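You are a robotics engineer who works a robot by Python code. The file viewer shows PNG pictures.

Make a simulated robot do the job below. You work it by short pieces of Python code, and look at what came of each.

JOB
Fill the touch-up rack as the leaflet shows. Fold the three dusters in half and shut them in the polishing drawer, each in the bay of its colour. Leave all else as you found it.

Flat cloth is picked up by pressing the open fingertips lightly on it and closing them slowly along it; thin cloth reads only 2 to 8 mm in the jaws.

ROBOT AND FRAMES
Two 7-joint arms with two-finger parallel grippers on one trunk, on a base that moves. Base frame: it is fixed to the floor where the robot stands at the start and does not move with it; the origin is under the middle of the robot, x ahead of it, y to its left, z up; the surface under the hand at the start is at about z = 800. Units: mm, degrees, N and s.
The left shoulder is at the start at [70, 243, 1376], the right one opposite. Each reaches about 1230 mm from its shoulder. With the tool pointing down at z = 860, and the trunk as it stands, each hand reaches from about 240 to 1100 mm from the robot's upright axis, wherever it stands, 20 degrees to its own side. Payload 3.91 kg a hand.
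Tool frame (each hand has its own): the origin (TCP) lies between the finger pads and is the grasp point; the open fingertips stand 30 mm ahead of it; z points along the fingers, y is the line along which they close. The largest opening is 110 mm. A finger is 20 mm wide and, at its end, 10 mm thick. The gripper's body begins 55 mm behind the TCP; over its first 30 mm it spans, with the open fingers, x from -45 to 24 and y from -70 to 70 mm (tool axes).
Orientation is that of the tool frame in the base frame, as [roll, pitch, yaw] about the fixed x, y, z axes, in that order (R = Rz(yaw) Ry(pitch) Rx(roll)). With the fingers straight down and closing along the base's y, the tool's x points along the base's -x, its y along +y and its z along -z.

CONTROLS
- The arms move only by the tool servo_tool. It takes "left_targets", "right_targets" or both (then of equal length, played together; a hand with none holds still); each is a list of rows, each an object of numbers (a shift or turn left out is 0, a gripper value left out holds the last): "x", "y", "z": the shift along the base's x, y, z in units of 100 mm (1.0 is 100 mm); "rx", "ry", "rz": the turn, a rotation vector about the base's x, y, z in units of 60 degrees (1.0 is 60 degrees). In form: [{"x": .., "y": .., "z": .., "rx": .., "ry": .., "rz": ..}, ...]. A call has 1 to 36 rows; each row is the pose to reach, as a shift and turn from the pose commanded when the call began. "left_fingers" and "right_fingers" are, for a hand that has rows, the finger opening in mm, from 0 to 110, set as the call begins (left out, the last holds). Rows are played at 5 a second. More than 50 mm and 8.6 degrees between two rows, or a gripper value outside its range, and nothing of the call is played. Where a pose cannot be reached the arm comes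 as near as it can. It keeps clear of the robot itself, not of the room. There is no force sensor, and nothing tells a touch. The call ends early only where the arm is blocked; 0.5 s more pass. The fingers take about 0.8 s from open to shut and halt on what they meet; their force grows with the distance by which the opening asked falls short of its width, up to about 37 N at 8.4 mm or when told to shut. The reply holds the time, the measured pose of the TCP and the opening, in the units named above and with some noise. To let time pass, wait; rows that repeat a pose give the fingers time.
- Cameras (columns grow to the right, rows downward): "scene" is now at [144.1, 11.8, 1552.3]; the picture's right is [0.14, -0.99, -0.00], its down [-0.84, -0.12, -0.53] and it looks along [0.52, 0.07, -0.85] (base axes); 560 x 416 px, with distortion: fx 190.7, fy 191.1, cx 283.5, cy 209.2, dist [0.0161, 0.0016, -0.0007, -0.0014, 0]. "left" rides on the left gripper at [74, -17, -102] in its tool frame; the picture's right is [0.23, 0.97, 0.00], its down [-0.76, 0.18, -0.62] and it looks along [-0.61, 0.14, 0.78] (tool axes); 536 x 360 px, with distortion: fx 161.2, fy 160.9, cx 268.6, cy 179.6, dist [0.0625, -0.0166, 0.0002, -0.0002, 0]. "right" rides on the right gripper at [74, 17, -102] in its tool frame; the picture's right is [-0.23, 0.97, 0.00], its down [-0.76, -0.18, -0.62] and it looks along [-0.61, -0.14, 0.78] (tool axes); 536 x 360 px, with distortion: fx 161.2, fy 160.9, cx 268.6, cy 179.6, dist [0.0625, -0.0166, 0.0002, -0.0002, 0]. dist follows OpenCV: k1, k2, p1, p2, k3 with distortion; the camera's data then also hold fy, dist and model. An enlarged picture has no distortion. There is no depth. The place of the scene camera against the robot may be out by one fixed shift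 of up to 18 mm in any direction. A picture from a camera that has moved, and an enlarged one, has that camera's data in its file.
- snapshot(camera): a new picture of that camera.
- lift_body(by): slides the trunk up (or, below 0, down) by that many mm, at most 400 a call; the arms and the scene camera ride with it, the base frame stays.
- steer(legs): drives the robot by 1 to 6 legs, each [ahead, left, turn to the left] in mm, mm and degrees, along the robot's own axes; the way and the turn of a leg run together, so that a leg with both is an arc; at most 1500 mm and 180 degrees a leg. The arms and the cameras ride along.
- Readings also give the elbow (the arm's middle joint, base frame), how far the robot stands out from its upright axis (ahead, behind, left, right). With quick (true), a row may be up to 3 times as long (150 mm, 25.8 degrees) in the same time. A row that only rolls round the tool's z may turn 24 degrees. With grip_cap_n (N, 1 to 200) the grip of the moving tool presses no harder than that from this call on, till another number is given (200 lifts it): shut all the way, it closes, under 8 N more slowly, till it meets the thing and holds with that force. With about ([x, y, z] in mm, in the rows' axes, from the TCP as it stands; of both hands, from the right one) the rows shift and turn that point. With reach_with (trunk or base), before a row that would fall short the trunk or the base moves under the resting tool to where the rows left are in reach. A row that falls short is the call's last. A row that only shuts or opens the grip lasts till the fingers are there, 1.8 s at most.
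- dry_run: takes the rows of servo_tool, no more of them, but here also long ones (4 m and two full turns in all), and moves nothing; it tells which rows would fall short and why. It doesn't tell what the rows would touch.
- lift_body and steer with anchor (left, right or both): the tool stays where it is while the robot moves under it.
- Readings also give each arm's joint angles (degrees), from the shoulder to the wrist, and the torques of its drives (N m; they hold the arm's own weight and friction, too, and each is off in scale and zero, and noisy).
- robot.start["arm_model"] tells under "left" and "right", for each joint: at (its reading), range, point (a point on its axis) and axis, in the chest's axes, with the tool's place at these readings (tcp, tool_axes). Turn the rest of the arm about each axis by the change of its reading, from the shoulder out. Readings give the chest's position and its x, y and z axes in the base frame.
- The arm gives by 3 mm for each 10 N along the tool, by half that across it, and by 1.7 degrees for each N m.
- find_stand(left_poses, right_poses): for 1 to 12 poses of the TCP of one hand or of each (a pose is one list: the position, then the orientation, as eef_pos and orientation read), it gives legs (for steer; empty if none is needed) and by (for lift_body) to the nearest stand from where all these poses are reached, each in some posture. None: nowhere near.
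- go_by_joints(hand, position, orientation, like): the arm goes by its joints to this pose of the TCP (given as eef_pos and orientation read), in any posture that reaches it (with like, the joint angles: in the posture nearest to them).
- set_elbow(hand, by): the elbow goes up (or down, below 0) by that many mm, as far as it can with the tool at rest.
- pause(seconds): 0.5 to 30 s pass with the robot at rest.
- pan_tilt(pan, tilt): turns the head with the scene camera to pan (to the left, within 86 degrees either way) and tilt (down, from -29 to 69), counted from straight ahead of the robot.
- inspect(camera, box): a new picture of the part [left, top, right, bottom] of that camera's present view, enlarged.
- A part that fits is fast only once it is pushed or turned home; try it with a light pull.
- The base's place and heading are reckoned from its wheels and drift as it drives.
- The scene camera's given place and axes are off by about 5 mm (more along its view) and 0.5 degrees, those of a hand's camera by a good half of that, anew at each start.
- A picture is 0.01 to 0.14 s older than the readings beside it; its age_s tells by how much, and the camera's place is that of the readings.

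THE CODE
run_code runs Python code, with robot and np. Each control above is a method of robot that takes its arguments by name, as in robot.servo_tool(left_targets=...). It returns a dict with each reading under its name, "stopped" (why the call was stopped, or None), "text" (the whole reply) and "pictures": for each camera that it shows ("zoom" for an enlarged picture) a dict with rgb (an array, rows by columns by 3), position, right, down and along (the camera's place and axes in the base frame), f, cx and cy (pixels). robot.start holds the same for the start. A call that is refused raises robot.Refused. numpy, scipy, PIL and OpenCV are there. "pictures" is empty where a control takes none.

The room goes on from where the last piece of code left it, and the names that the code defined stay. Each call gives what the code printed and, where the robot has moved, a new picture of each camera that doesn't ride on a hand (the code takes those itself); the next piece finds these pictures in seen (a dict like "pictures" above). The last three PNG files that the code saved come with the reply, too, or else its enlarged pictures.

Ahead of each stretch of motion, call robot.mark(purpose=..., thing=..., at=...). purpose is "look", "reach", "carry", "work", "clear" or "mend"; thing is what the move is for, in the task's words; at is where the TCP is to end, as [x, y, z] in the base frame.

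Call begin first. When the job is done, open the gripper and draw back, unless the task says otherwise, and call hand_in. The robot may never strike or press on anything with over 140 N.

Request:
begin()

```text
The code runs in /workdir/runs/start0.
t: 0.0
left_eef_pos: [853.4, 244.4, 914.0]
left_orientation: [180.0, -0.1, -179.9]
left_finger_gap: 110.1
left_joint angles: [38.8, 26.1, -34.6, 85.1, 41.1, -104.6, 29.1]
left_joint torques: [40.05, 6.27, 12.84, 8.5, -0.23, 0.39, -0.23]
left_elbow: [403.7, 463.8, 1006.9]
right_eef_pos: [745.8, -344.3, 869.8]
right_orientation: [-179.9, -0.2, 179.9]
right_finger_gap: 110.0
right_joint angles: [18.2, 11.3, 0.2, 97.5, 11.8, -115.1, 1.4]
right_joint torques: [31.45, 7.79, 3.6, 15.22, 0.58, -0.2, 0.04]
right_elbow: [269.7, -346.5, 886.9]
trunk travel left (down, up): [-821.0, 119.0]
robot x, y, heading: [-1.5, -1.9, 0.1]
stands out: [914.0, 270.0, 560.0, 416.0]
chest position: [12.6, 1.1, 1375.4]
chest axes: [[1.0, 0.0, -0.0091], [0.0, 1.0, -0.0003], [0.0091, 0.0003, 1.0]]
head pan, tilt: [8.0, 57.6]
at 0 s; pictures: scene
```

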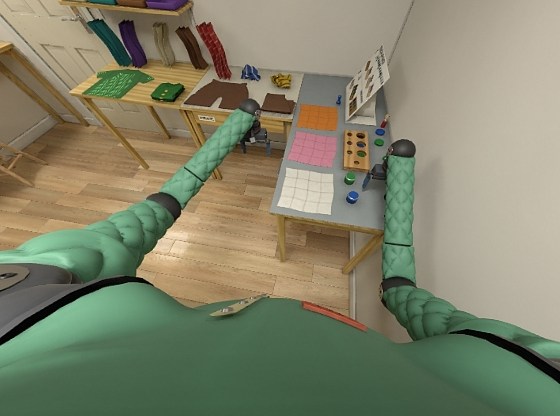

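```python
from PIL import Image
import cv2, os
print(robot.start.keys())
def save(p,name,s=1):
    im=Image.fromarray(p['rgb'].astype('uint8'))
    if s!=1: im=im.resize((int(im.width*s),int(im.height*s)),Image.LANCZOS)
    im.save(name)
r=robot.inspect(camera='scene',box=[260,30,420,230]); z1=r['pictures']['zoom']; save(z1,'a.png')
print({k:v for k,v in z1.items() if k!='rgb'}, z1['rgb'].shape)
r=robot.inspect(camera='scene',box=[170,50,310,170]); z2=r['pictures']['zoom']; save(z2,'b.png')
r=robot.inspect(camera='scene',box=[335,40,400,130]); z3=r['pictures']['zoom']; save(z3,'c.png')
print(robot.start['arm_model'])
print({k:v for k,v in robot.start['pictures']['scene'].items() if k!='rgb'})
```

```text
dict_keys(['stopped', 'text', 't', 'left_eef_pos', 'left_orientation', 'left_finger_gap', 'left_joint angles', 'left_joint torques', 'left_elbow', 'right_eef_pos', 'right_orientation', 'right_finger_gap', 'right_joint angles', 'right_joint torques', 'right_elbow', 'trunk travel left (down, up)', 'robot x, y, heading', 'stands out', 'chest position', 'chest axes', 'head pan, tilt', 'pictures', 'arm_model'])
{'position': array([ 144.1,   11.8, 1552.3]), 'right': array([ 0.1396, -0.9902, -0.001 ]), 'down': array([-0.8407, -0.118 , -0.5285]), 'along': array([ 0.5232,  0.0746, -0.849 ]), 'f': 401.4, 'cx': 161.8, 'cy': 369.9, 'age_s': 0.039} (414, 560, 3)
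{'left': {'at': [38.78, 26.12, -34.63, 85.11, 41.12, -104.64, 29.1], 'range': [[-66.0, 170.0], [-23.0, 147.0], [-147.0, 147.0], [2.0, 144.0], [-164.0, 164.0], [-115.0, 115.0], [-172.0, 172.0]], 'point': [[57.5, 155.4, 1.3], [57.5, 242.1, 1.4], [149.8, 313.5, -111.4], [394.6, 461.3, -362.2], [547.4, 404.0, -346.3], [832.8, 244.1, -255.7], [833.8, 244.2, -310.7]], 'axis': [[0.0, -1.0, -0.0003], [0.7739, -0.0002, 0.6333], [-0.5686, -0.4404, 0.6947], [-0.2104, -0.7386, -0.6405], [-0.8408, 0.471, -0.2669], [-0.4865, -0.8736, -0.009], [-0.0171, -0.0007, 0.9999]], 'slides': [False, False, False, False, False, False, False], 'tcp': [836.1, 244.3, -445.7], 'tool_axes': [[-0.9999, 0.0002, -0.0171], [0.0002, 1.0, 0.0007], [0.0171, 0.0007, -0.9999]]}, 'right': {'at': [18.17, 11.32, 0.23, 97.48, 11.83, -115.09, 1.36], 'range': [[-66.0, 170.0], [-23.0, 147.0], [-147.0, 147.0], [2.0, 144.0], [-164.0, 164.0], [-115.0, 115.0], [-172.0, 172.0]], 'point': [[57.5, -156.3, 1.2], [57.5, -242.9, 1.2], [108.5, -274.7, -149.5], [262.6, -349.1, -489.2], [422.2, -352.9, -451.7], [727.1, -345.5, -302.5], [728.0, -345.5, -357.5]], 'axis': [[0.0, -1.0, -0.0003], [-0.9473, 0.0001, -0.3205], [0.3142, -0.196, -0.9289], [-0.0667, -0.9806, 0.1844], [0.898, 0.0215, 0.4394], [0.0239, -0.9997, 0.0002], [0.017, 0.0002, -0.9999]], 'slides': [False, False, False, False, False, False, False], 'tcp': [730.3, -345.5, -492.5], 'tool_axes': [[-0.9999, -0.0001, -0.017], [-0.0001, 1.0, 0.0002], [0.017, 0.0002, -0.9999]]}}
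{'position': array([ 144.1,   11.8, 1552.3]), 'right': array([ 0.1396, -0.9902, -0.001 ]), 'down': array([-0.8407, -0.118 , -0.5285]), 'along': array([ 0.5232,  0.0746, -0.849 ]), 'f': 190.7, 'cx': 283.5, 'cy': 209.2, 'fy': 191.1, 'dist': array([ 0.0161,  0.0016, -0.0007, -0.0014,  0.    ]), 'model': 'radial', 'age_s': 0.039}
at 0 s; pictures: a.png, b.png, c.png
```

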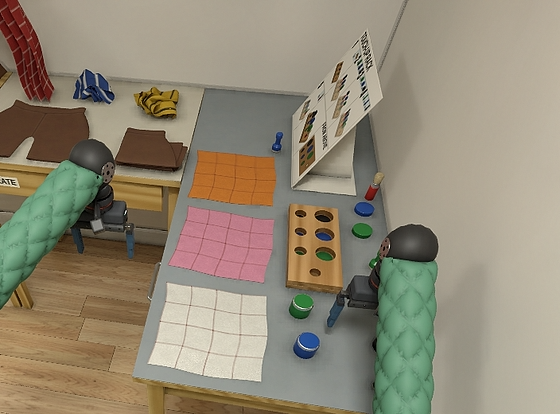

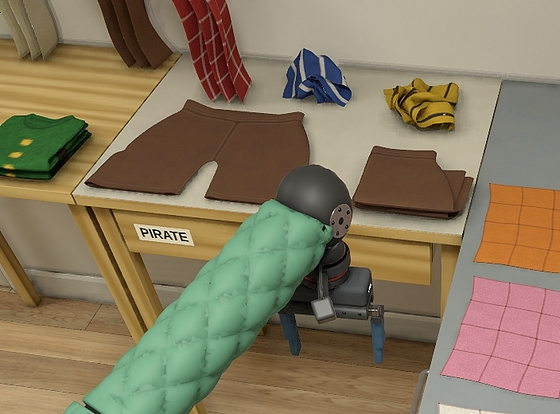

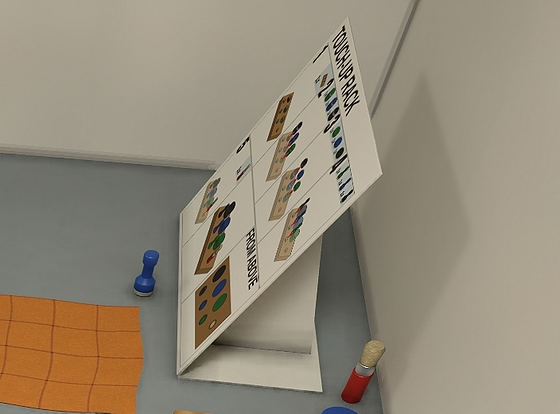

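```python
L=robot.snapshot(camera='left')['pictures']['left']; save(L,'a.png',2)
R=robot.snapshot(camera='right')['pictures']['right']; save(R,'b.png',2)
S=robot.snapshot(camera='scene')['pictures']['scene']; save(S,'c.png',2)
for p in (L,R): print({k:v for k,v in p.items() if k!='rgb'})
```

```text
{'position': array([ 779. ,  227.7, 1016.8]), 'right': array([-0.2284,  0.9736,  0.002 ]), 'down': array([0.7629, 0.1777, 0.6217]), 'along': array([ 0.6048,  0.1435, -0.7833]), 'f': 161.2, 'cx': 268.6, 'cy': 179.6, 'fy': 160.9, 'dist': array([ 0.0625, -0.0166,  0.0002, -0.0002,  0.    ]), 'model': 'radial', 'age_s': 0.048}
{'position': array([ 673.7, -327.9,  972. ]), 'right': array([ 2.286e-01,  9.735e-01, -6.000e-04]), 'down': array([ 0.7626, -0.1787,  0.6217]), 'along': array([ 0.6051, -0.1426, -0.7833]), 'f': 161.2, 'cx': 268.6, 'cy': 179.6, 'fy': 160.9, 'dist': array([ 0.0625, -0.0166,  0.0002, -0.0002,  0.    ]), 'model': 'radial', 'age_s': 0.047}
at 0 s; pictures: a.png, b.png, c.png
```

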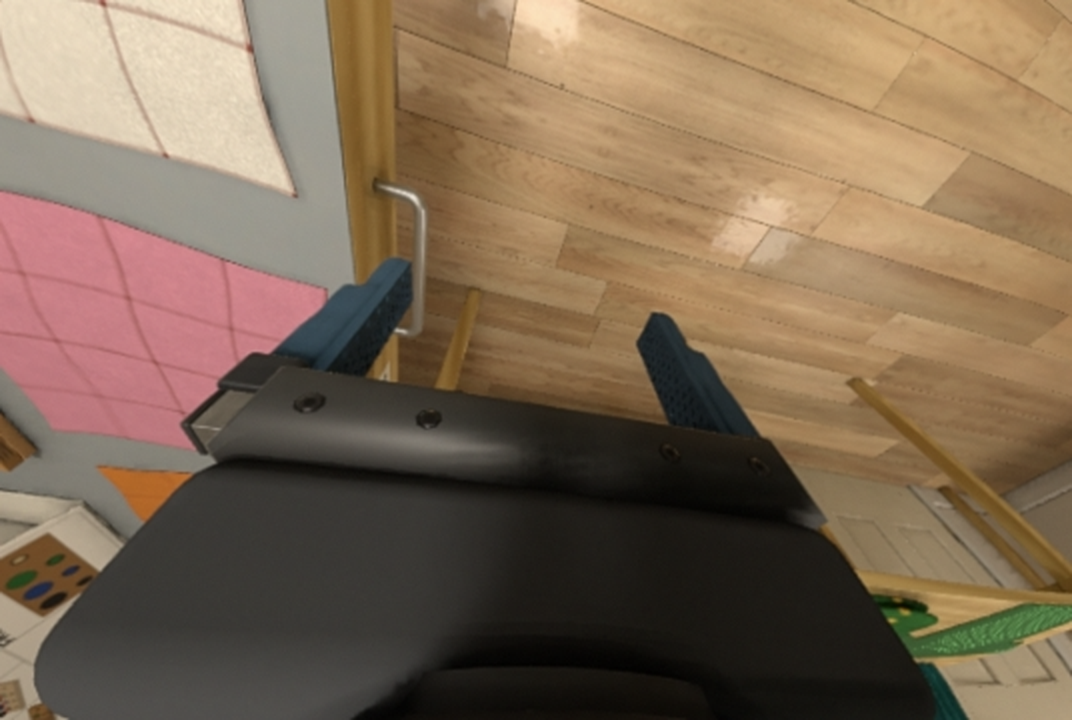

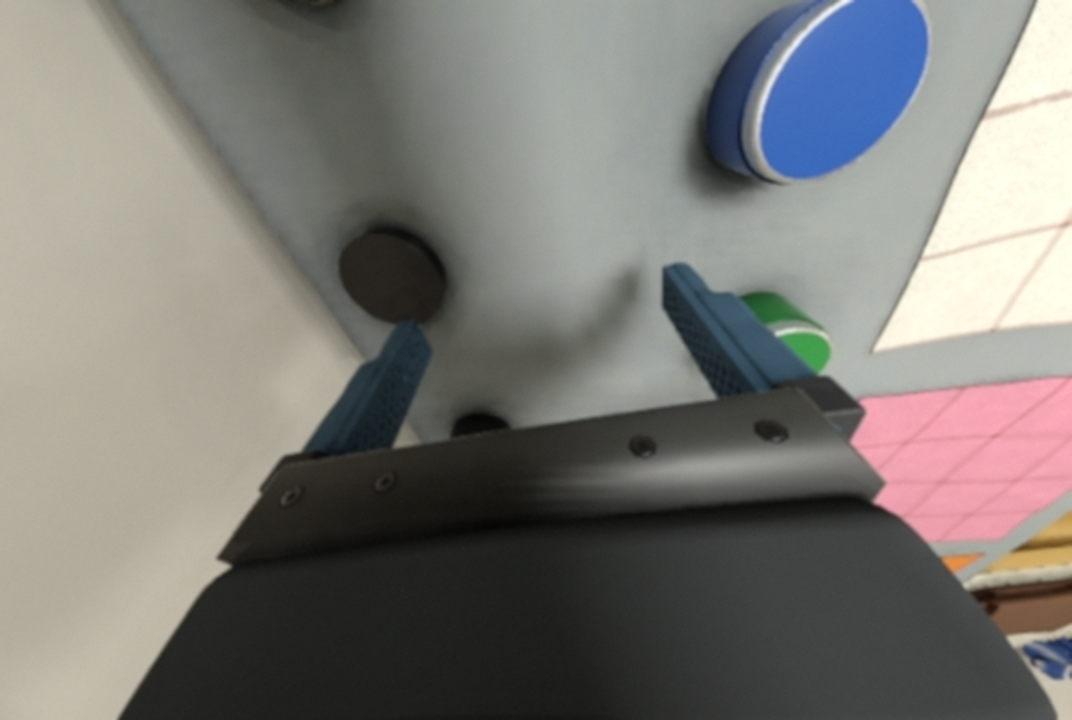

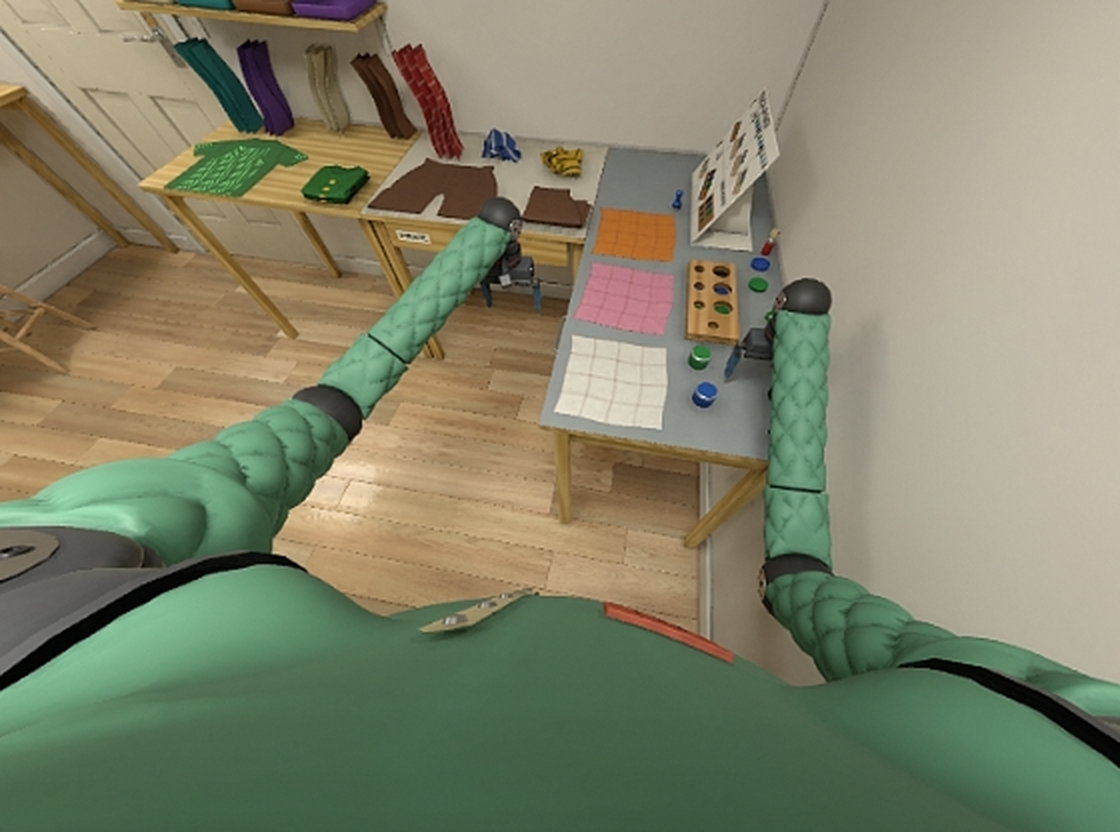

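```python
from scipy.spatial.transform import Rotation as Rot
np.set_printoptions(precision=1,suppress=True,linewidth=150)
def ray(p,u,v):
    f=p['f']; fy=p.get('fy',f)
    if 'dist' in p and p['dist'] is not None:
        K=np.array([[f,0,p['cx']],[0,fy,p['cy']],[0,0,1.]])
        x,y=cv2.undistortPointsIter(np.array([[[u,v]]],float),K,np.array(p['dist'],float),None,None,(cv2.TERM_CRITERIA_COUNT|cv2.TERM_CRITERIA_EPS,100,1e-9))[0,0]
    else:
        x,y=(u-p['cx'])/f,(v-p['cy'])/fy
    d=np.array(p['along'])+x*np.array(p['right'])+y*np.array(p['down'])
    return np.array(p['position'],float),d/np.linalg.norm(d)
def onz(p,u,v,z):
    o,d=ray(p,u,v); return o+d*(z-o[2])/d[2]
def proj(p,P):
    P=np.asarray(P,float); q=P.reshape(-1,3)-np.array(p['position'])
    M=np.array([p['right'],p['down'],p['along']]); c=q@np.linalg.inv(M)
    x=c[:,0]/c[:,2]; y=c[:,1]/c[:,2]
    if 'dist' in p and p['dist'] is not None:
        k1,k2,p1,p2,k3=p['dist']; r2=x*x+y*y; g=1+k1*r2+k2*r2**2+k3*r2**3
        x,y=x*g+2*p1*x*y+p2*(r2+2*x*x), y*g+p1*(r2+2*y*y)+2*p2*x*y
    uv=np.stack([p['f']*x+p['cx'],p.get('fy',p['f'])*y+p['cy']],1)
    return uv.reshape(P.shape[:-1]+(2,))
def tri(*obs):
    A=np.zeros((3,3)); b=np.zeros(3); rs=[]
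    for p,u,v in obs:
        o,d=ray(p,u,v); M=np.eye(3)-np.outer(d,d); A+=M; b+=M@o; rs.append((o,M))
    X=np.linalg.solve(A,b)
    return X,[round(float(np.linalg.norm(M@(X-o))),1) for o,M in rs]
for n,(u,v) in dict(c_nl=(133,376),c_fl=(205,89),c_fr=(366,97),w1=(151,364),w2=(261,381),w3=(267,297),w4=(166,284),p1=(170,265),p2=(264,283),p3=(274,221),p4=(189,207),o1=(188,197),o2=(273,206),o3=(276,157),o4=(198,151),rack1=(286,288),rack2=(343,291),rack3=(338,207),rack4=(289,204),lf1=(291,190),lf2=(293,142)).items():
    print(n,onz(z1,u,v,800))
print('white far-left corner',tri((z1,166,284),(L,296/2,194/2)))
print('white far-right corner',tri((z1,267,297),(R,873/2,351/2)))
print('pink near-left',tri((z1,170,265),(L,327/2,290/2)))
print('blue pot',tri((z1,307,342),(R,842/2,85/2)))
for uv in [(1100,900),]: pass
for n,(u,v) in dict(leg=(565,520),leg2=(690,545),leg3=(440,357),leg4=(295,335),skirt=(700,570),skirt2=(700,470),leg5=(124,246),stool=(93,328),stool2=(66,372)).items(): print(n,onz(S,u/2,v/2,0))
for n,(u,v) in dict(t1=(141,186),t2=(361,214),t3=(586,238)).items(): print(n,onz(S,u/2,v/2,800))
```

```text
c_nl [583.4 138.1 800. ]
c_fl [1912.4   91.2  800. ]
c_fr [1933.2 -523.7  800. ]
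w1 [619.7 103.9 800. ]
w2 [ 609.5 -139.2  800. ]
w3 [ 855.6 -151.5  800. ]
w4 [864.4 103.3 800. ]
p1 [933.3 102.  800. ]
p2 [ 902.5 -143.8  800. ]
p3 [1150.7 -170.6  800. ]
p4 [1180.    77.5  800. ]
o1 [1226.9   85.4  800. ]
o2 [1219.  -168.2  800. ]
o3 [1478.  -179.3  800. ]
o4 [1477.7   78.4  800. ]
rack1 [ 892.8 -198.9  800. ]
rack2 [ 902.4 -340.6  800. ]
rack3 [1240.8 -358.1  800. ]
rack4 [1235.1 -215.3  800. ]
lf1 [1304.8 -223.1  800. ]
lf2 [1577.  -237.6  800. ]
white far-left corner (array([855.1, 103. , 807.9]), [1.4, 1.4])
white far-right corner (array([ 849.4, -150.3,  803. ]), [2.5, 2.5])
pink near-left (array([923.1, 103.4, 802.6]), [5.6, 5.6])
blue pot (array([ 697.4, -232.3,  835.6]), [3.8, 3.8])
leg [613.4  87.6   0. ]
leg2 [ 583.9 -417.7    0. ]
leg3 [1386.2  868.9    0. ]
leg4 [1424.7 1697.1    0. ]
skirt [ 494.9 -452.7    0. ]
skirt2 [ 917.  -471.1    0. ]
leg5 [1988.7 3131.4    0. ]
stool [1312.3 2771.4    0. ]
stool2 [1020.6 2665.3    0. ]
t1 [1358.5 1712.2  800. ]
t2 [1323.9  890.2  800. ]
t3 [1302.8  112.8  800. ]
at 0 s; pictures: none, as the robot has not moved
```

```python
z4=robot.inspect(camera='scene',box=[340,42,395,125])['pictures']['zoom']
print(z4['rgb'].shape)
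src=np.float32([[346,17],[383,175],[178,376],[180,216]])
H=cv2.getPerspectiveTransform(src,np.float32([[0,0],[1000,0],[1000,750],[0,750]]))
Image.fromarray(cv2.warpPerspective(z3['rgb'].astype('uint8'),H,(1000,750),flags=cv2.INTER_CUBIC)).save('a.png')
z5=robot.inspect(camera='scene',box=[335,110,415,215])['pictures']['zoom']; save(z5,'b.png',2)
z6=robot.inspect(camera='left',box=[150,60,250,220])['pictures']['zoom']; save(z6,'c.png',2)
```

```text
(414, 560, 3)
at 0 s; pictures: a.png, b.png, c.png
```

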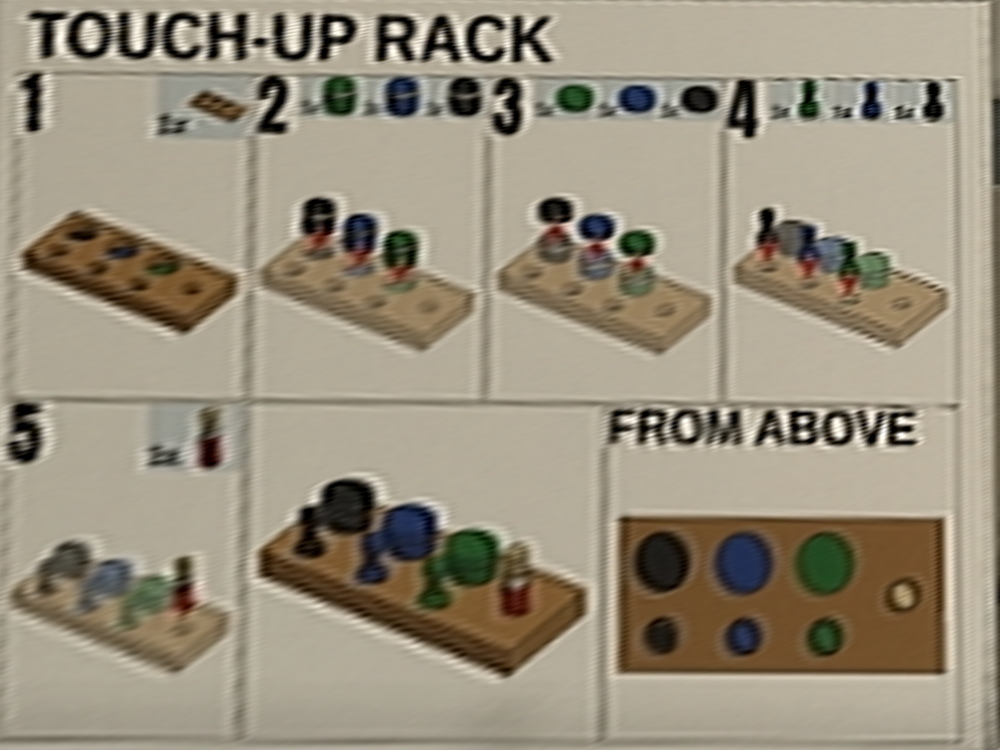

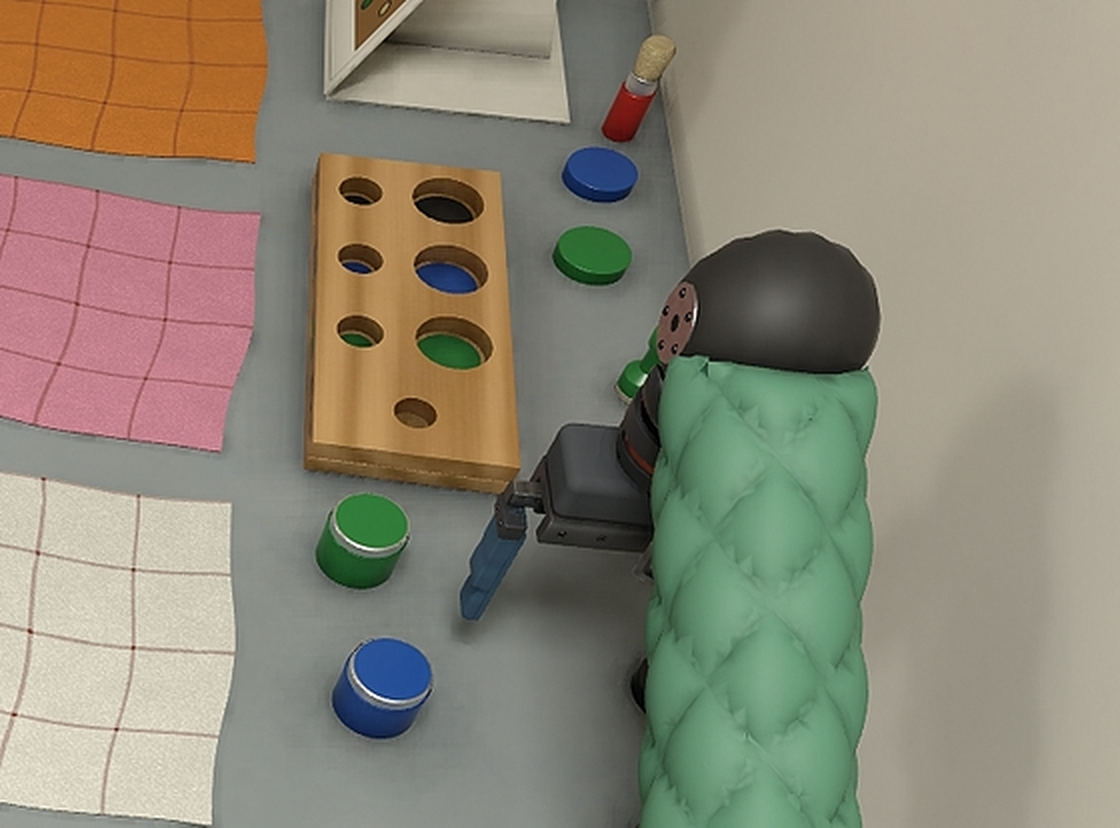

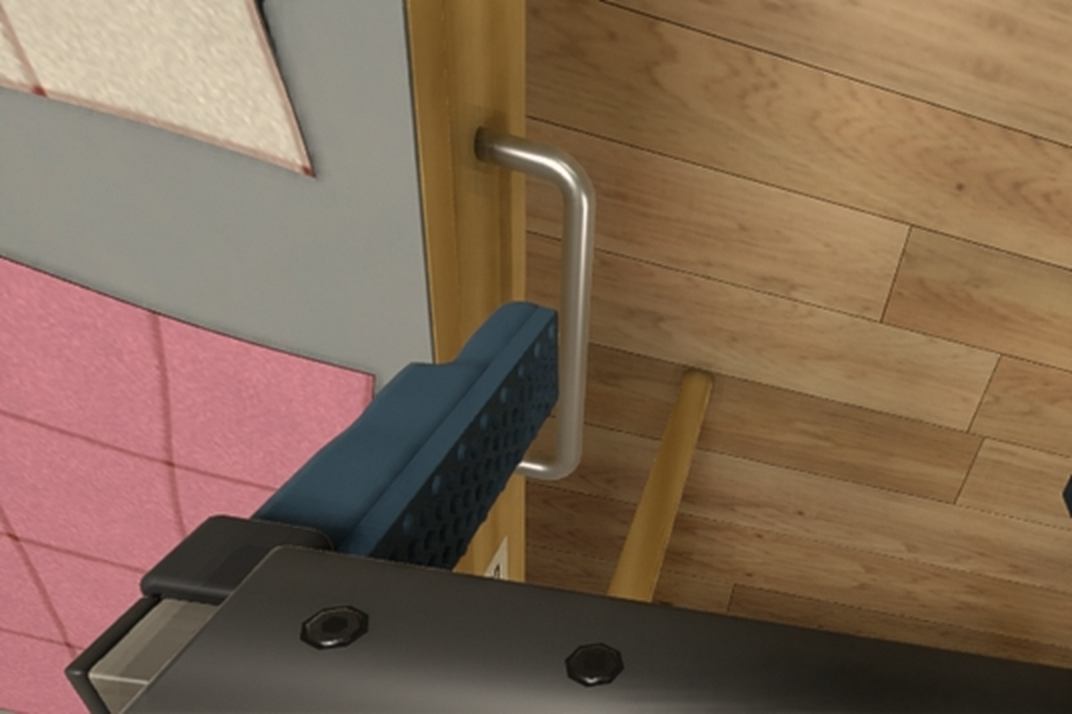

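```python
from scipy.spatial.transform import Slerp
ST=dict(robot.start)
CMD={}
def RR(o): return Rot.from_euler('xyz',o,degrees=True)
def meas(h): return np.array(ST[h+'_eef_pos'],float),RR(ST[h+'_orientation'])
def sync(*hs):
    for h in hs or ('left','right'): CMD[h]=meas(h)
sync()
def upd(r,show=True):
    for k,v in r.items():
        if k not in('pictures',): ST[k]=v
    if show:
        print('t',r.get('t'),'stopped',r.get('stopped'))
        for h in ('left','right'):
            if h+'_eef_pos' in r: print(' ',h,r[h+'_eef_pos'],r[h+'_orientation'],'gap',r[h+'_finger_gap'],'elbow',r.get(h+'_elbow'),'err',np.array(r[h+'_eef_pos'])-CMD[h][0])
    return r
def down(yaw,pitch=0,roll=0):
    # fingers down; yaw = heading of the 'ahead' direction (camera sits behind); pitch>0 leans the fingertips ahead
    return Rot.from_euler('z',yaw,degrees=True)*Rot.from_euler('y',-pitch,degrees=True)*Rot.from_euler('x',roll,degrees=True)*RR([180,0,180])
def path(start,wps,step=42,astep=7.5,smooth=True):
    P=[np.array(start[0],float)];Q=[start[1]]
    for w in wps:
        p=np.array(w[0],float); q=w[1] if len(w)>1 and w[1] is not None else Q[-1]; s=w[2] if len(w)>2 else step
        p0,q0=P[-1],Q[-1]; rv=(q*q0.inv()).as_rotvec()
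        n=max(1,int(np.ceil(max(np.linalg.norm(p-p0)/s,np.degrees(np.linalg.norm(rv))/astep)-1e-6)))
        for i in range(1,n+1):
            P.append(p0+(p-p0)*i/n); Q.append(Rot.from_rotvec(rv*i/n)*q0)
    if smooth:
        Pp=[P[0]]+P+[P[-1]]; Qp=[Q[0]]+Q+[Q[-1]]; P2=[];Q2=[]
        for i in range(1,len(Pp)-1):
            P2.append(.2*Pp[i-1]+.6*Pp[i]+.2*Pp[i+1])
            Q2.append(Rot.from_rotvec(.2*(Qp[i-1]*Qp[i].inv()).as_rotvec()+.2*(Qp[i+1]*Qp[i].inv()).as_rotvec())*Qp[i])
        return list(zip(P2+[P[-1]],Q2+[Q[-1]]))
    return list(zip(P[1:],Q[1:]))
def torows(h,poses):
    p0,q0=CMD[h]; rows=[]
    for p,q in poses:
        d=(p-p0)/100; rv=np.degrees((q*q0.inv()).as_rotvec())/60
        rows.append(dict(x=float(d[0]),y=float(d[1]),z=float(d[2]),rx=float(rv[0]),ry=float(rv[1]),rz=float(rv[2])))
    return rows
def stretch(ps,start,n):
    if len(ps)==n: return ps
    al=[start]+ps; t=np.linspace(0,1,len(al)); tt=np.linspace(0,1,n+1)[1:]
    P=np.array([a[0] for a in al]); sl=Slerp(t,Rot.concatenate([a[1] for a in al]))
    return [(np.array([np.interp(x,t,P[:,k]) for k in range(3)]),sl(x)) for x in tt]
def mv(left=None,right=None,lf=None,rf=None,dry=False,step=42,smooth=True,show=True,pad=False,**kw):
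    ps={h:path(CMD[h],w,step=step,smooth=smooth) for h,w in (('left',left),('right',right)) if w is not None}
    n=max(len(v) for v in ps.values())
    ps={h:(v+[v[-1]]*(n-len(v)) if pad else stretch(v,CMD[h],n)) for h,v in ps.items()}
    if dry:
        idx=sorted(set(np.linspace(0,n-1,min(n,36)).round().astype(int)))
        r=robot.dry_run(**{h+'_targets':torows(h,[v[i] for i in idx]) for h,v in ps.items()}); print(n,'rows:',r['text']); return r
    for i in range(0,n,36):
        a={h+'_targets':torows(h,v[i:i+36]) for h,v in ps.items()}
        if lf is not None: a['left_fingers']=lf
        if rf is not None: a['right_fingers']=rf
        r=robot.servo_tool(**a,**kw)
        for h,v in ps.items(): CMD[h]=v[i:i+36][-1]
        upd(r,show)
        if r['stopped']:
            print('STOPPED',r['text']); sync(*ps.keys()); raise RuntimeError('stopped')
    return r
def grip(h,w,n=1,**kw):
    r=robot.servo_tool(**{h+'_targets':[dict(x=0)]*n,h+'_fingers':w},**kw); upd(r,False); print('grip',h,w,'->',r[h+'_finger_gap'],r['stopped']); return r
def snap(c): return robot.snapshot(camera=c)['pictures'][c]
def zoom(c,box): return robot.inspect(camera=c,box=[int(b) for b in box])['pictures']['zoom']
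r=mv(left=[([560,330,1040],down(0))],right=[([735,-340,930],down(0)),([560,-320,1040],down(0))],dry=True)
print(r.keys())
```

```text
10 rows: every row is in reach
dict_keys(['stopped', 'text', 'every row is in reach', 'pictures'])
at 0 s; pictures: scene
```

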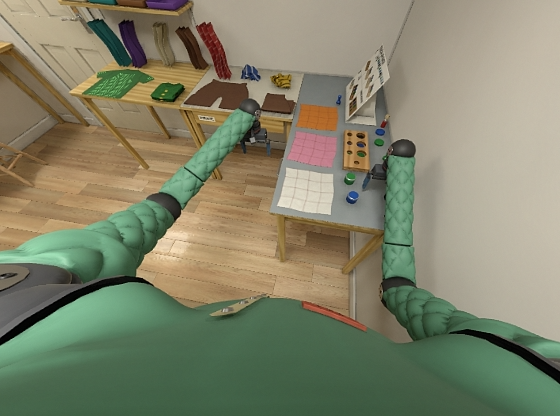

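```python
robot.mark(purpose='reach',thing='touch-up rack (stand at the front of its table)',at=[600,-190,950])
upd(robot.lift_body(by=70)); sync()
mv(left=[([450,330,1020],down(0))])
print(ST['stands out'])
def arc(dx,dy,th):
    t=np.radians(th); k=1 if abs(t)<1e-6 else (t/2)/np.sin(t/2)
    c,s=np.cos(-t/2),np.sin(-t/2)
    return [float(k*(c*dx-s*dy)),float(k*(s*dx+c*dy)),float(th)]
print(arc(950,560,-91))
```

```text
t 1.4 stopped None
  left [852.1, 245.0, 983.8] [180.0, -0.1, -179.9] gap 110.1 elbow [404.4, 464.1, 1078.7] err [-1.3  0.6 69.8]
  right [745.3, -344.3, 939.0] [-179.9, -0.2, 179.9] gap 110.0 elbow [270.2, -346.4, 954.3] err [-0.5  0.  69.2]
t 5.0 stopped None
  left [449.4, 330.6, 1021.2] [180.0, -0.1, -179.9] gap 110.1 elbow [132.0, 721.8, 1199.5] err [-0.6  0.6  1.2]
  right [745.5, -344.1, 940.8] [-179.8, -0.2, 179.9] gap 110.0 elbow [271.8, -347.8, 955.2] err [0.2 0.2 1.8]
[798.0, 270.0, 819.0, 415.0]
[296.65516976332896, 1191.4337643072133, -91.0]
at 5 s; pictures: scene
```

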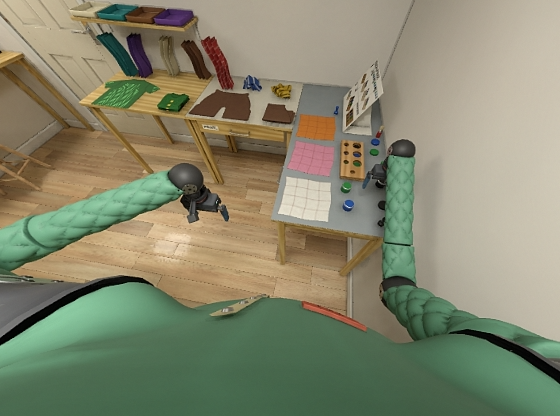

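```python
A_R=snap('right'); save(A_R,'a.png',2)
A_s1=zoom('scene',[325,165,395,235]); save(A_s1,'b.png',2)
A_s2=zoom('scene',[325,100,395,180])
r=robot.steer(legs=[arc(950,570,-91)]); upd(r); sync(); print(r['robot x, y, heading'],r['stands out'])
```

```text
t 12.8 stopped None
  left [1261.3, 98.6, 1022.5] [180.0, -0.2, 87.3] gap 110.1 elbow [1668.4, 392.9, 1201.3] err [ 811.3 -231.4    2.5]
  right [574.8, -164.9, 938.2] [-179.9, -0.1, 87.2] gap 110.0 elbow [593.8, 309.3, 953.7] err [-170.5  179.4   -0.8]
[954.2, 568.2, -92.8] [797.0, 270.0, 818.0, 416.0]
at 13 s; pictures: scene, a.png, b.png
```

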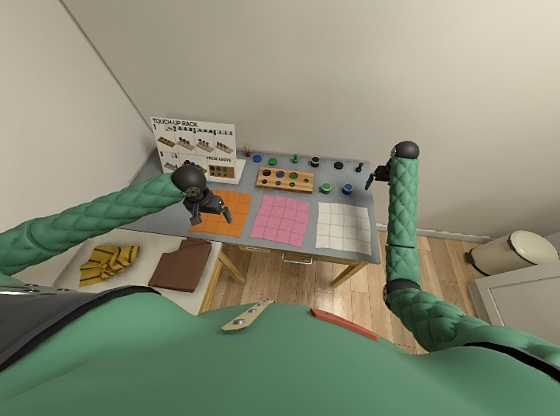

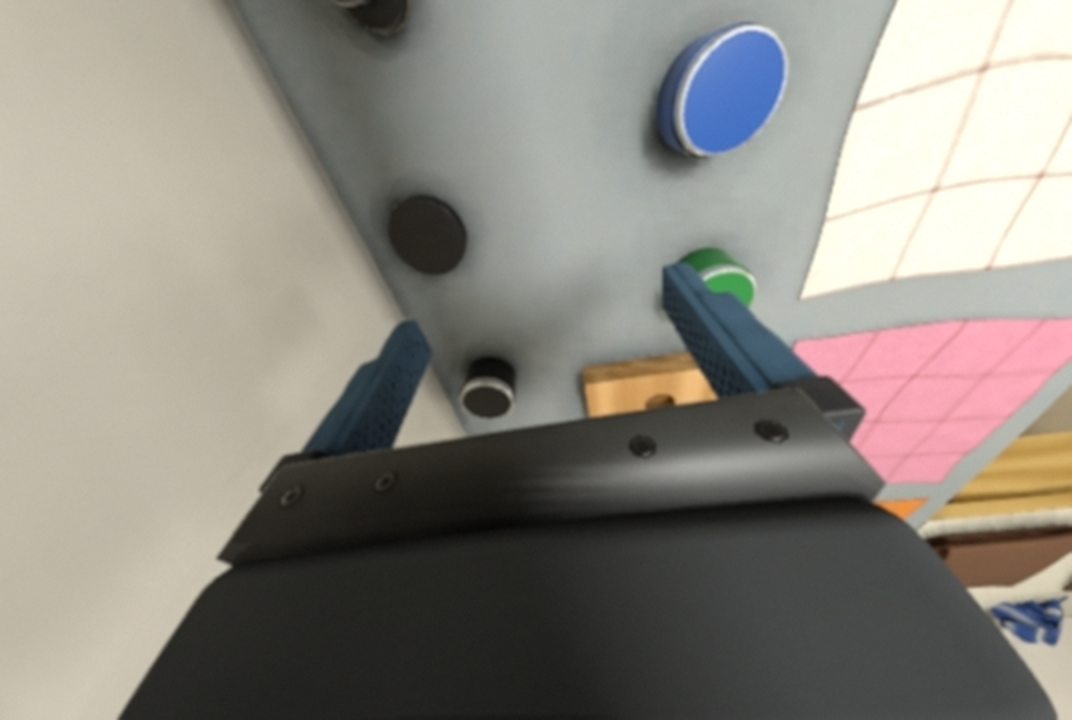

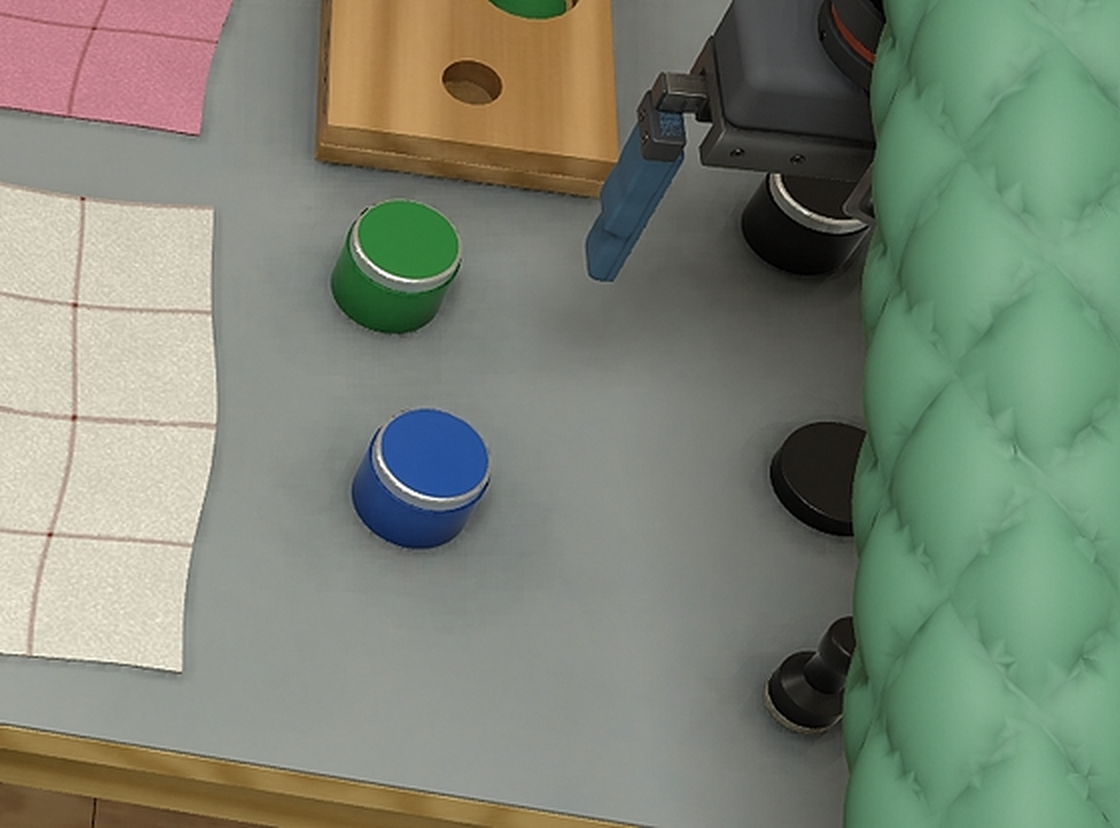

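```python
B1=zoom('scene',[148,112,246,186]); save(B1,'a.png',2)
B2=zoom('scene',[238,138,328,204]); save(B2,'b.png',2)
B3=zoom('scene',[295,142,385,208]); save(B3,'c.png',2)
```

```text
at 13 s; pictures: a.png, b.png, c.png
```

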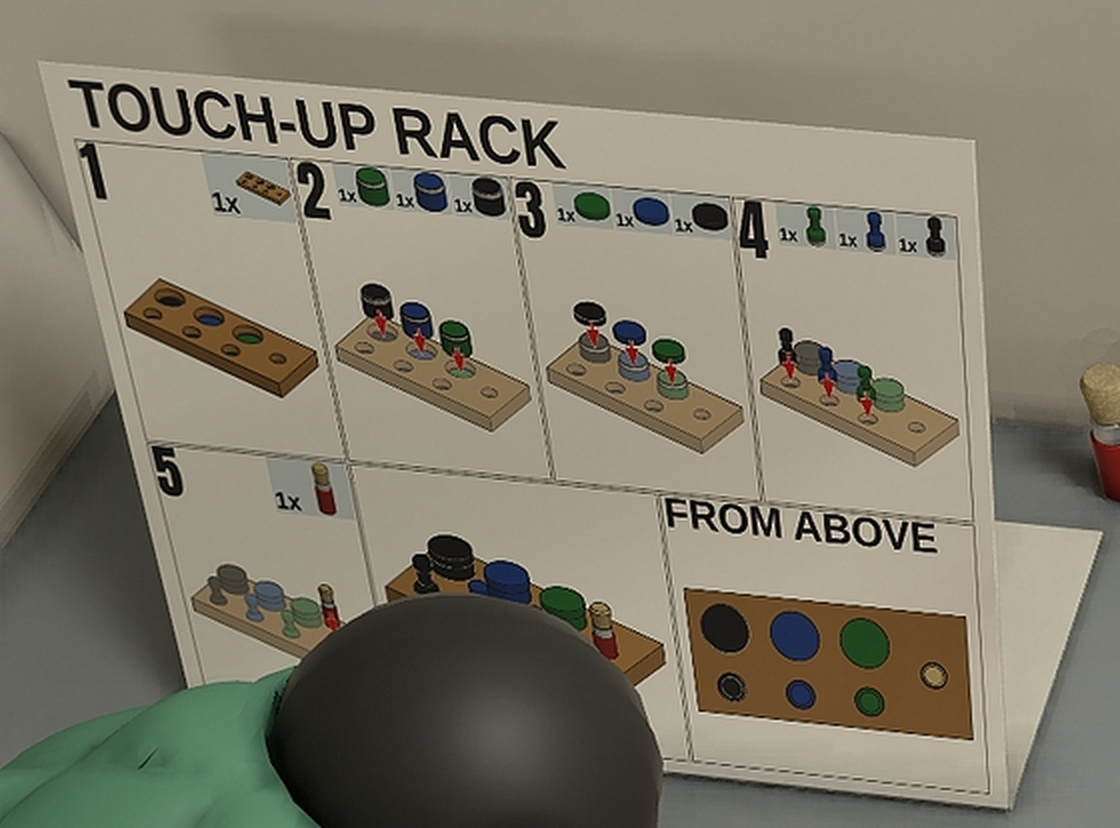

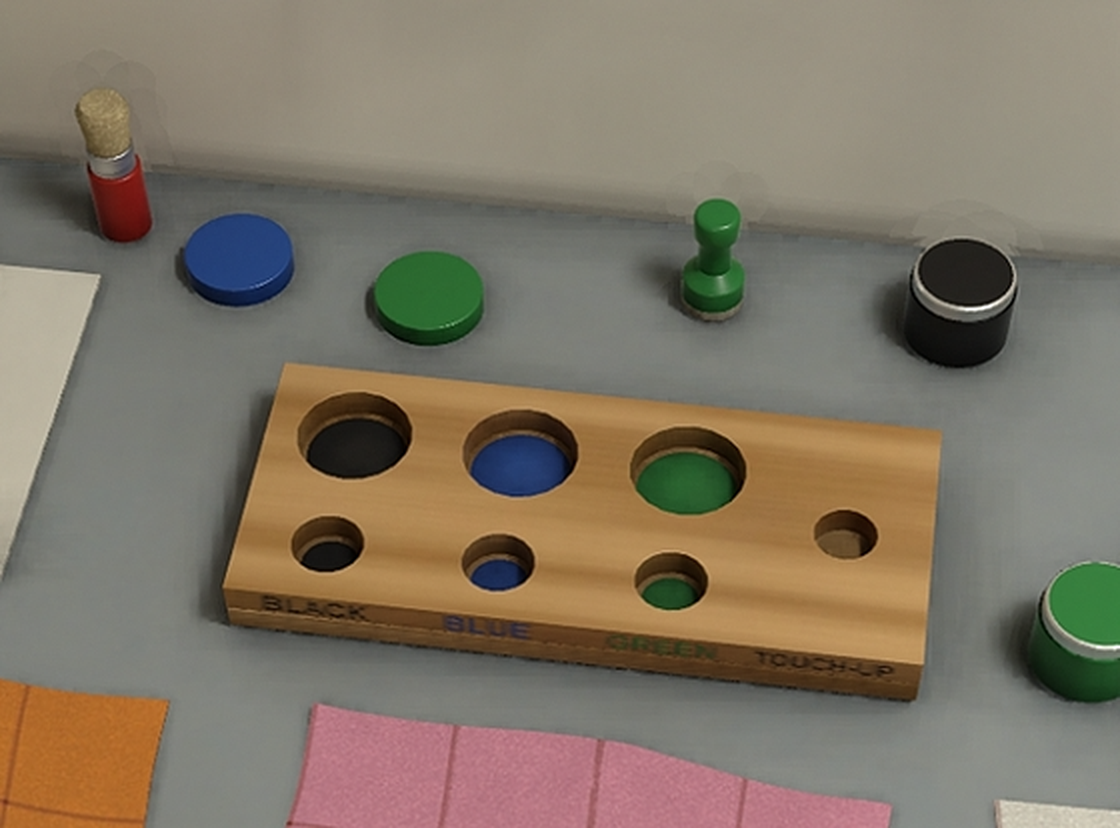

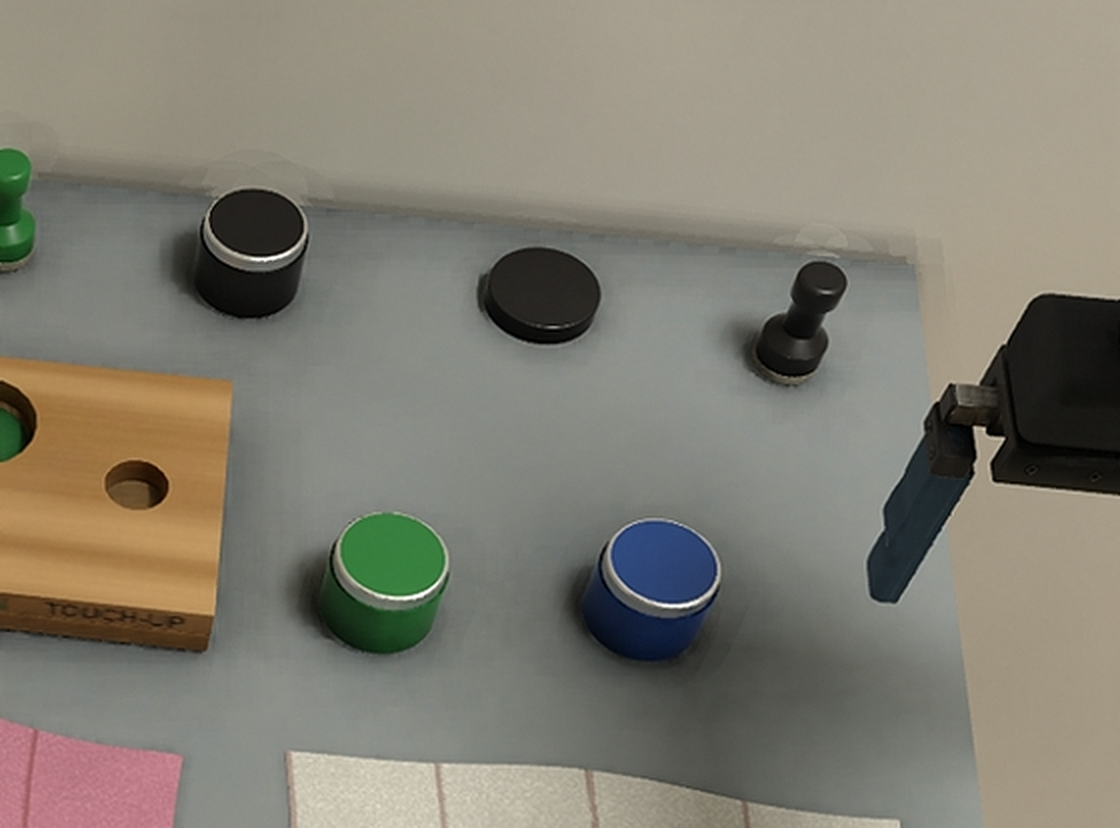

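```python
B_L=snap('left'); save(B_L,'a.png',2)
B_R=snap('right'); save(B_R,'b.png',2)
B4=zoom('scene',[200,180,390,300]); save(B4,'c.png',2)
B_S=snap('scene')
```

```text
at 13 s; pictures: a.png, b.png, c.png
```

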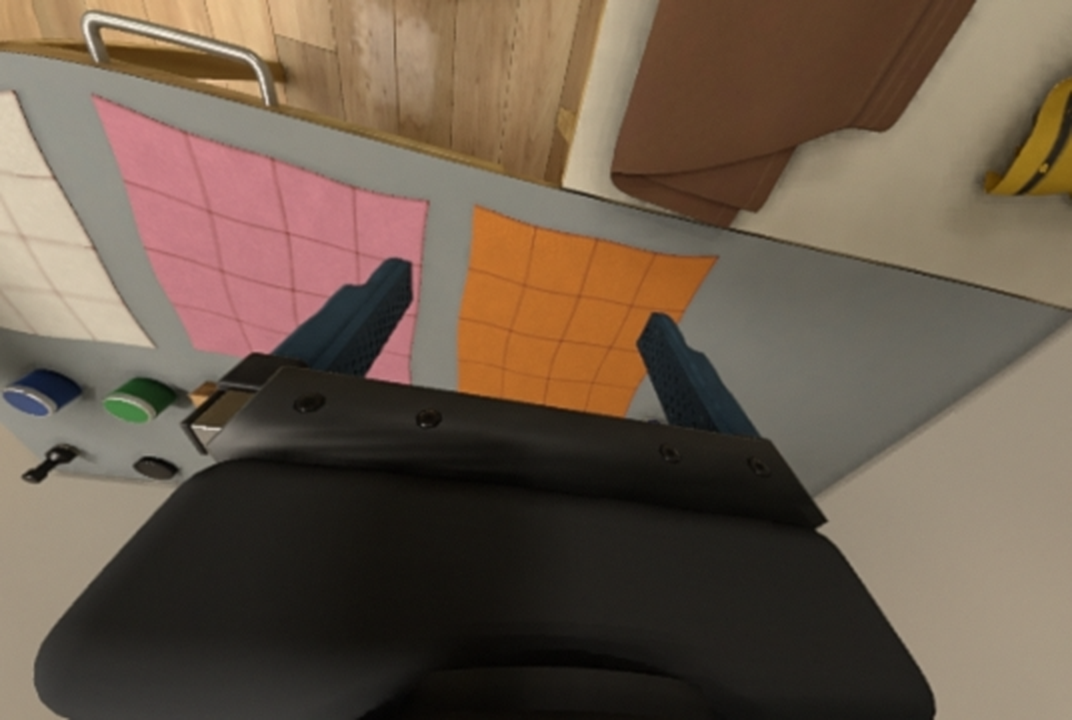

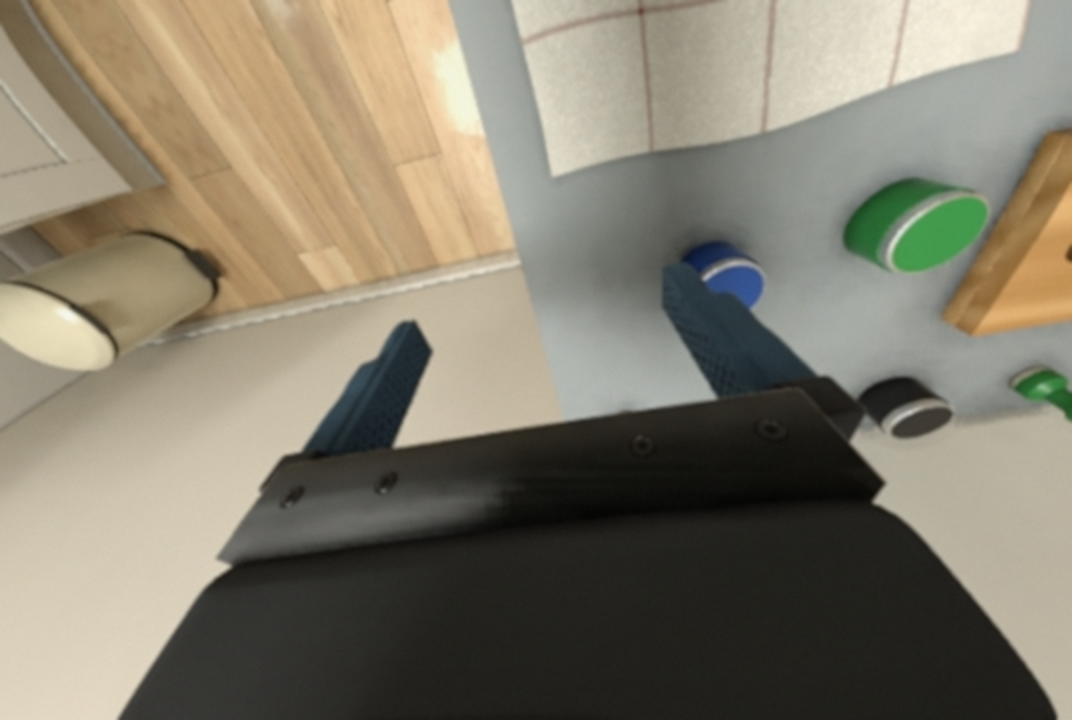

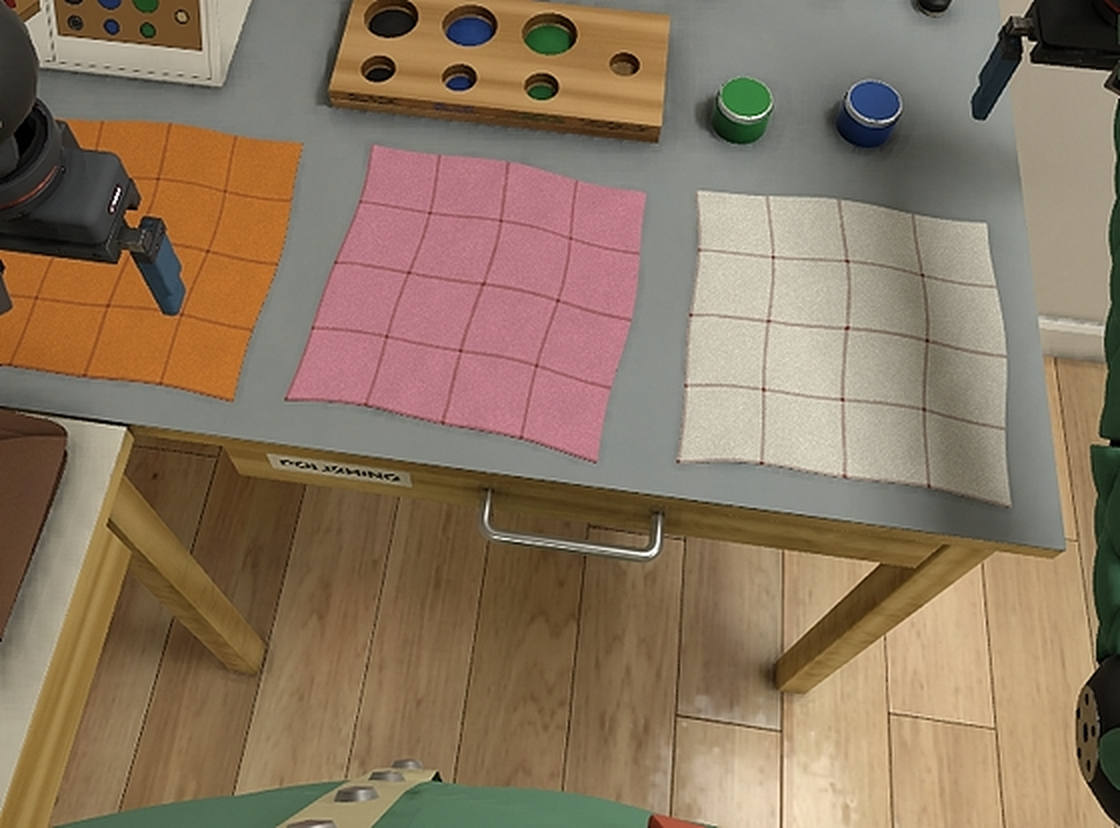

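```python
save(zoom('scene',[172,122,218,156]),'a.png',2)
save(zoom('scene',[200,126,246,160]),'b.png',2)
save(zoom('scene',[158,146,210,184]),'c.png',2)
for p in (B1,B2,B3,B4,B_S): print({k:v for k,v in p.items() if k!='rgb'})
```

```text
{'position': array([ 961.9,  423.2, 1622.8]), 'right': array([-1. , -0.1,  0. ]), 'down': array([-0.1,  0.8, -0.5]), 'along': array([ 0. , -0.5, -0.8]), 'f': 1073.1, 'cx': 761.5, 'cy': 542.2, 'age_s': 0.044}
{'position': array([ 961.9,  423.2, 1622.8]), 'right': array([-1. , -0.1,  0. ]), 'down': array([-0.1,  0.8, -0.5]), 'along': array([ 0. , -0.5, -0.8]), 'f': 1187.8, 'cx': 282.8, 'cy': 443.5, 'age_s': 0.044}
{'position': array([ 961.9,  423.2, 1622.8]), 'right': array([-1. , -0.1,  0. ]), 'down': array([-0.1,  0.8, -0.5]), 'along': array([ 0. , -0.5, -0.8]), 'f': 1189.9, 'cx': -71.9, 'cy': 419.0, 'age_s': 0.044}
{'position': array([ 961.9,  423.2, 1622.8]), 'right': array([-1. , -0.1,  0. ]), 'down': array([-0.1,  0.8, -0.5]), 'along': array([ 0. , -0.5, -0.8]), 'f': 564.5, 'cx': 245.7, 'cy': 116.0, 'age_s': 0.044}
{'position': array([ 961.9,  423.2, 1622.8]), 'right': array([-1. , -0.1,  0. ]), 'down': array([-0.1,  0.8, -0.5]), 'along': array([ 0. , -0.5, -0.8]), 'f': 190.7, 'cx': 283.5, 'cy': 209.2, 'fy': 191.1, 'dist': array([ 0.,  0., -0., -0.,  0.]), 'model': 'radial', 'age_s': 0.044}
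at 13 s; pictures: a.png, b.png, c.png
```

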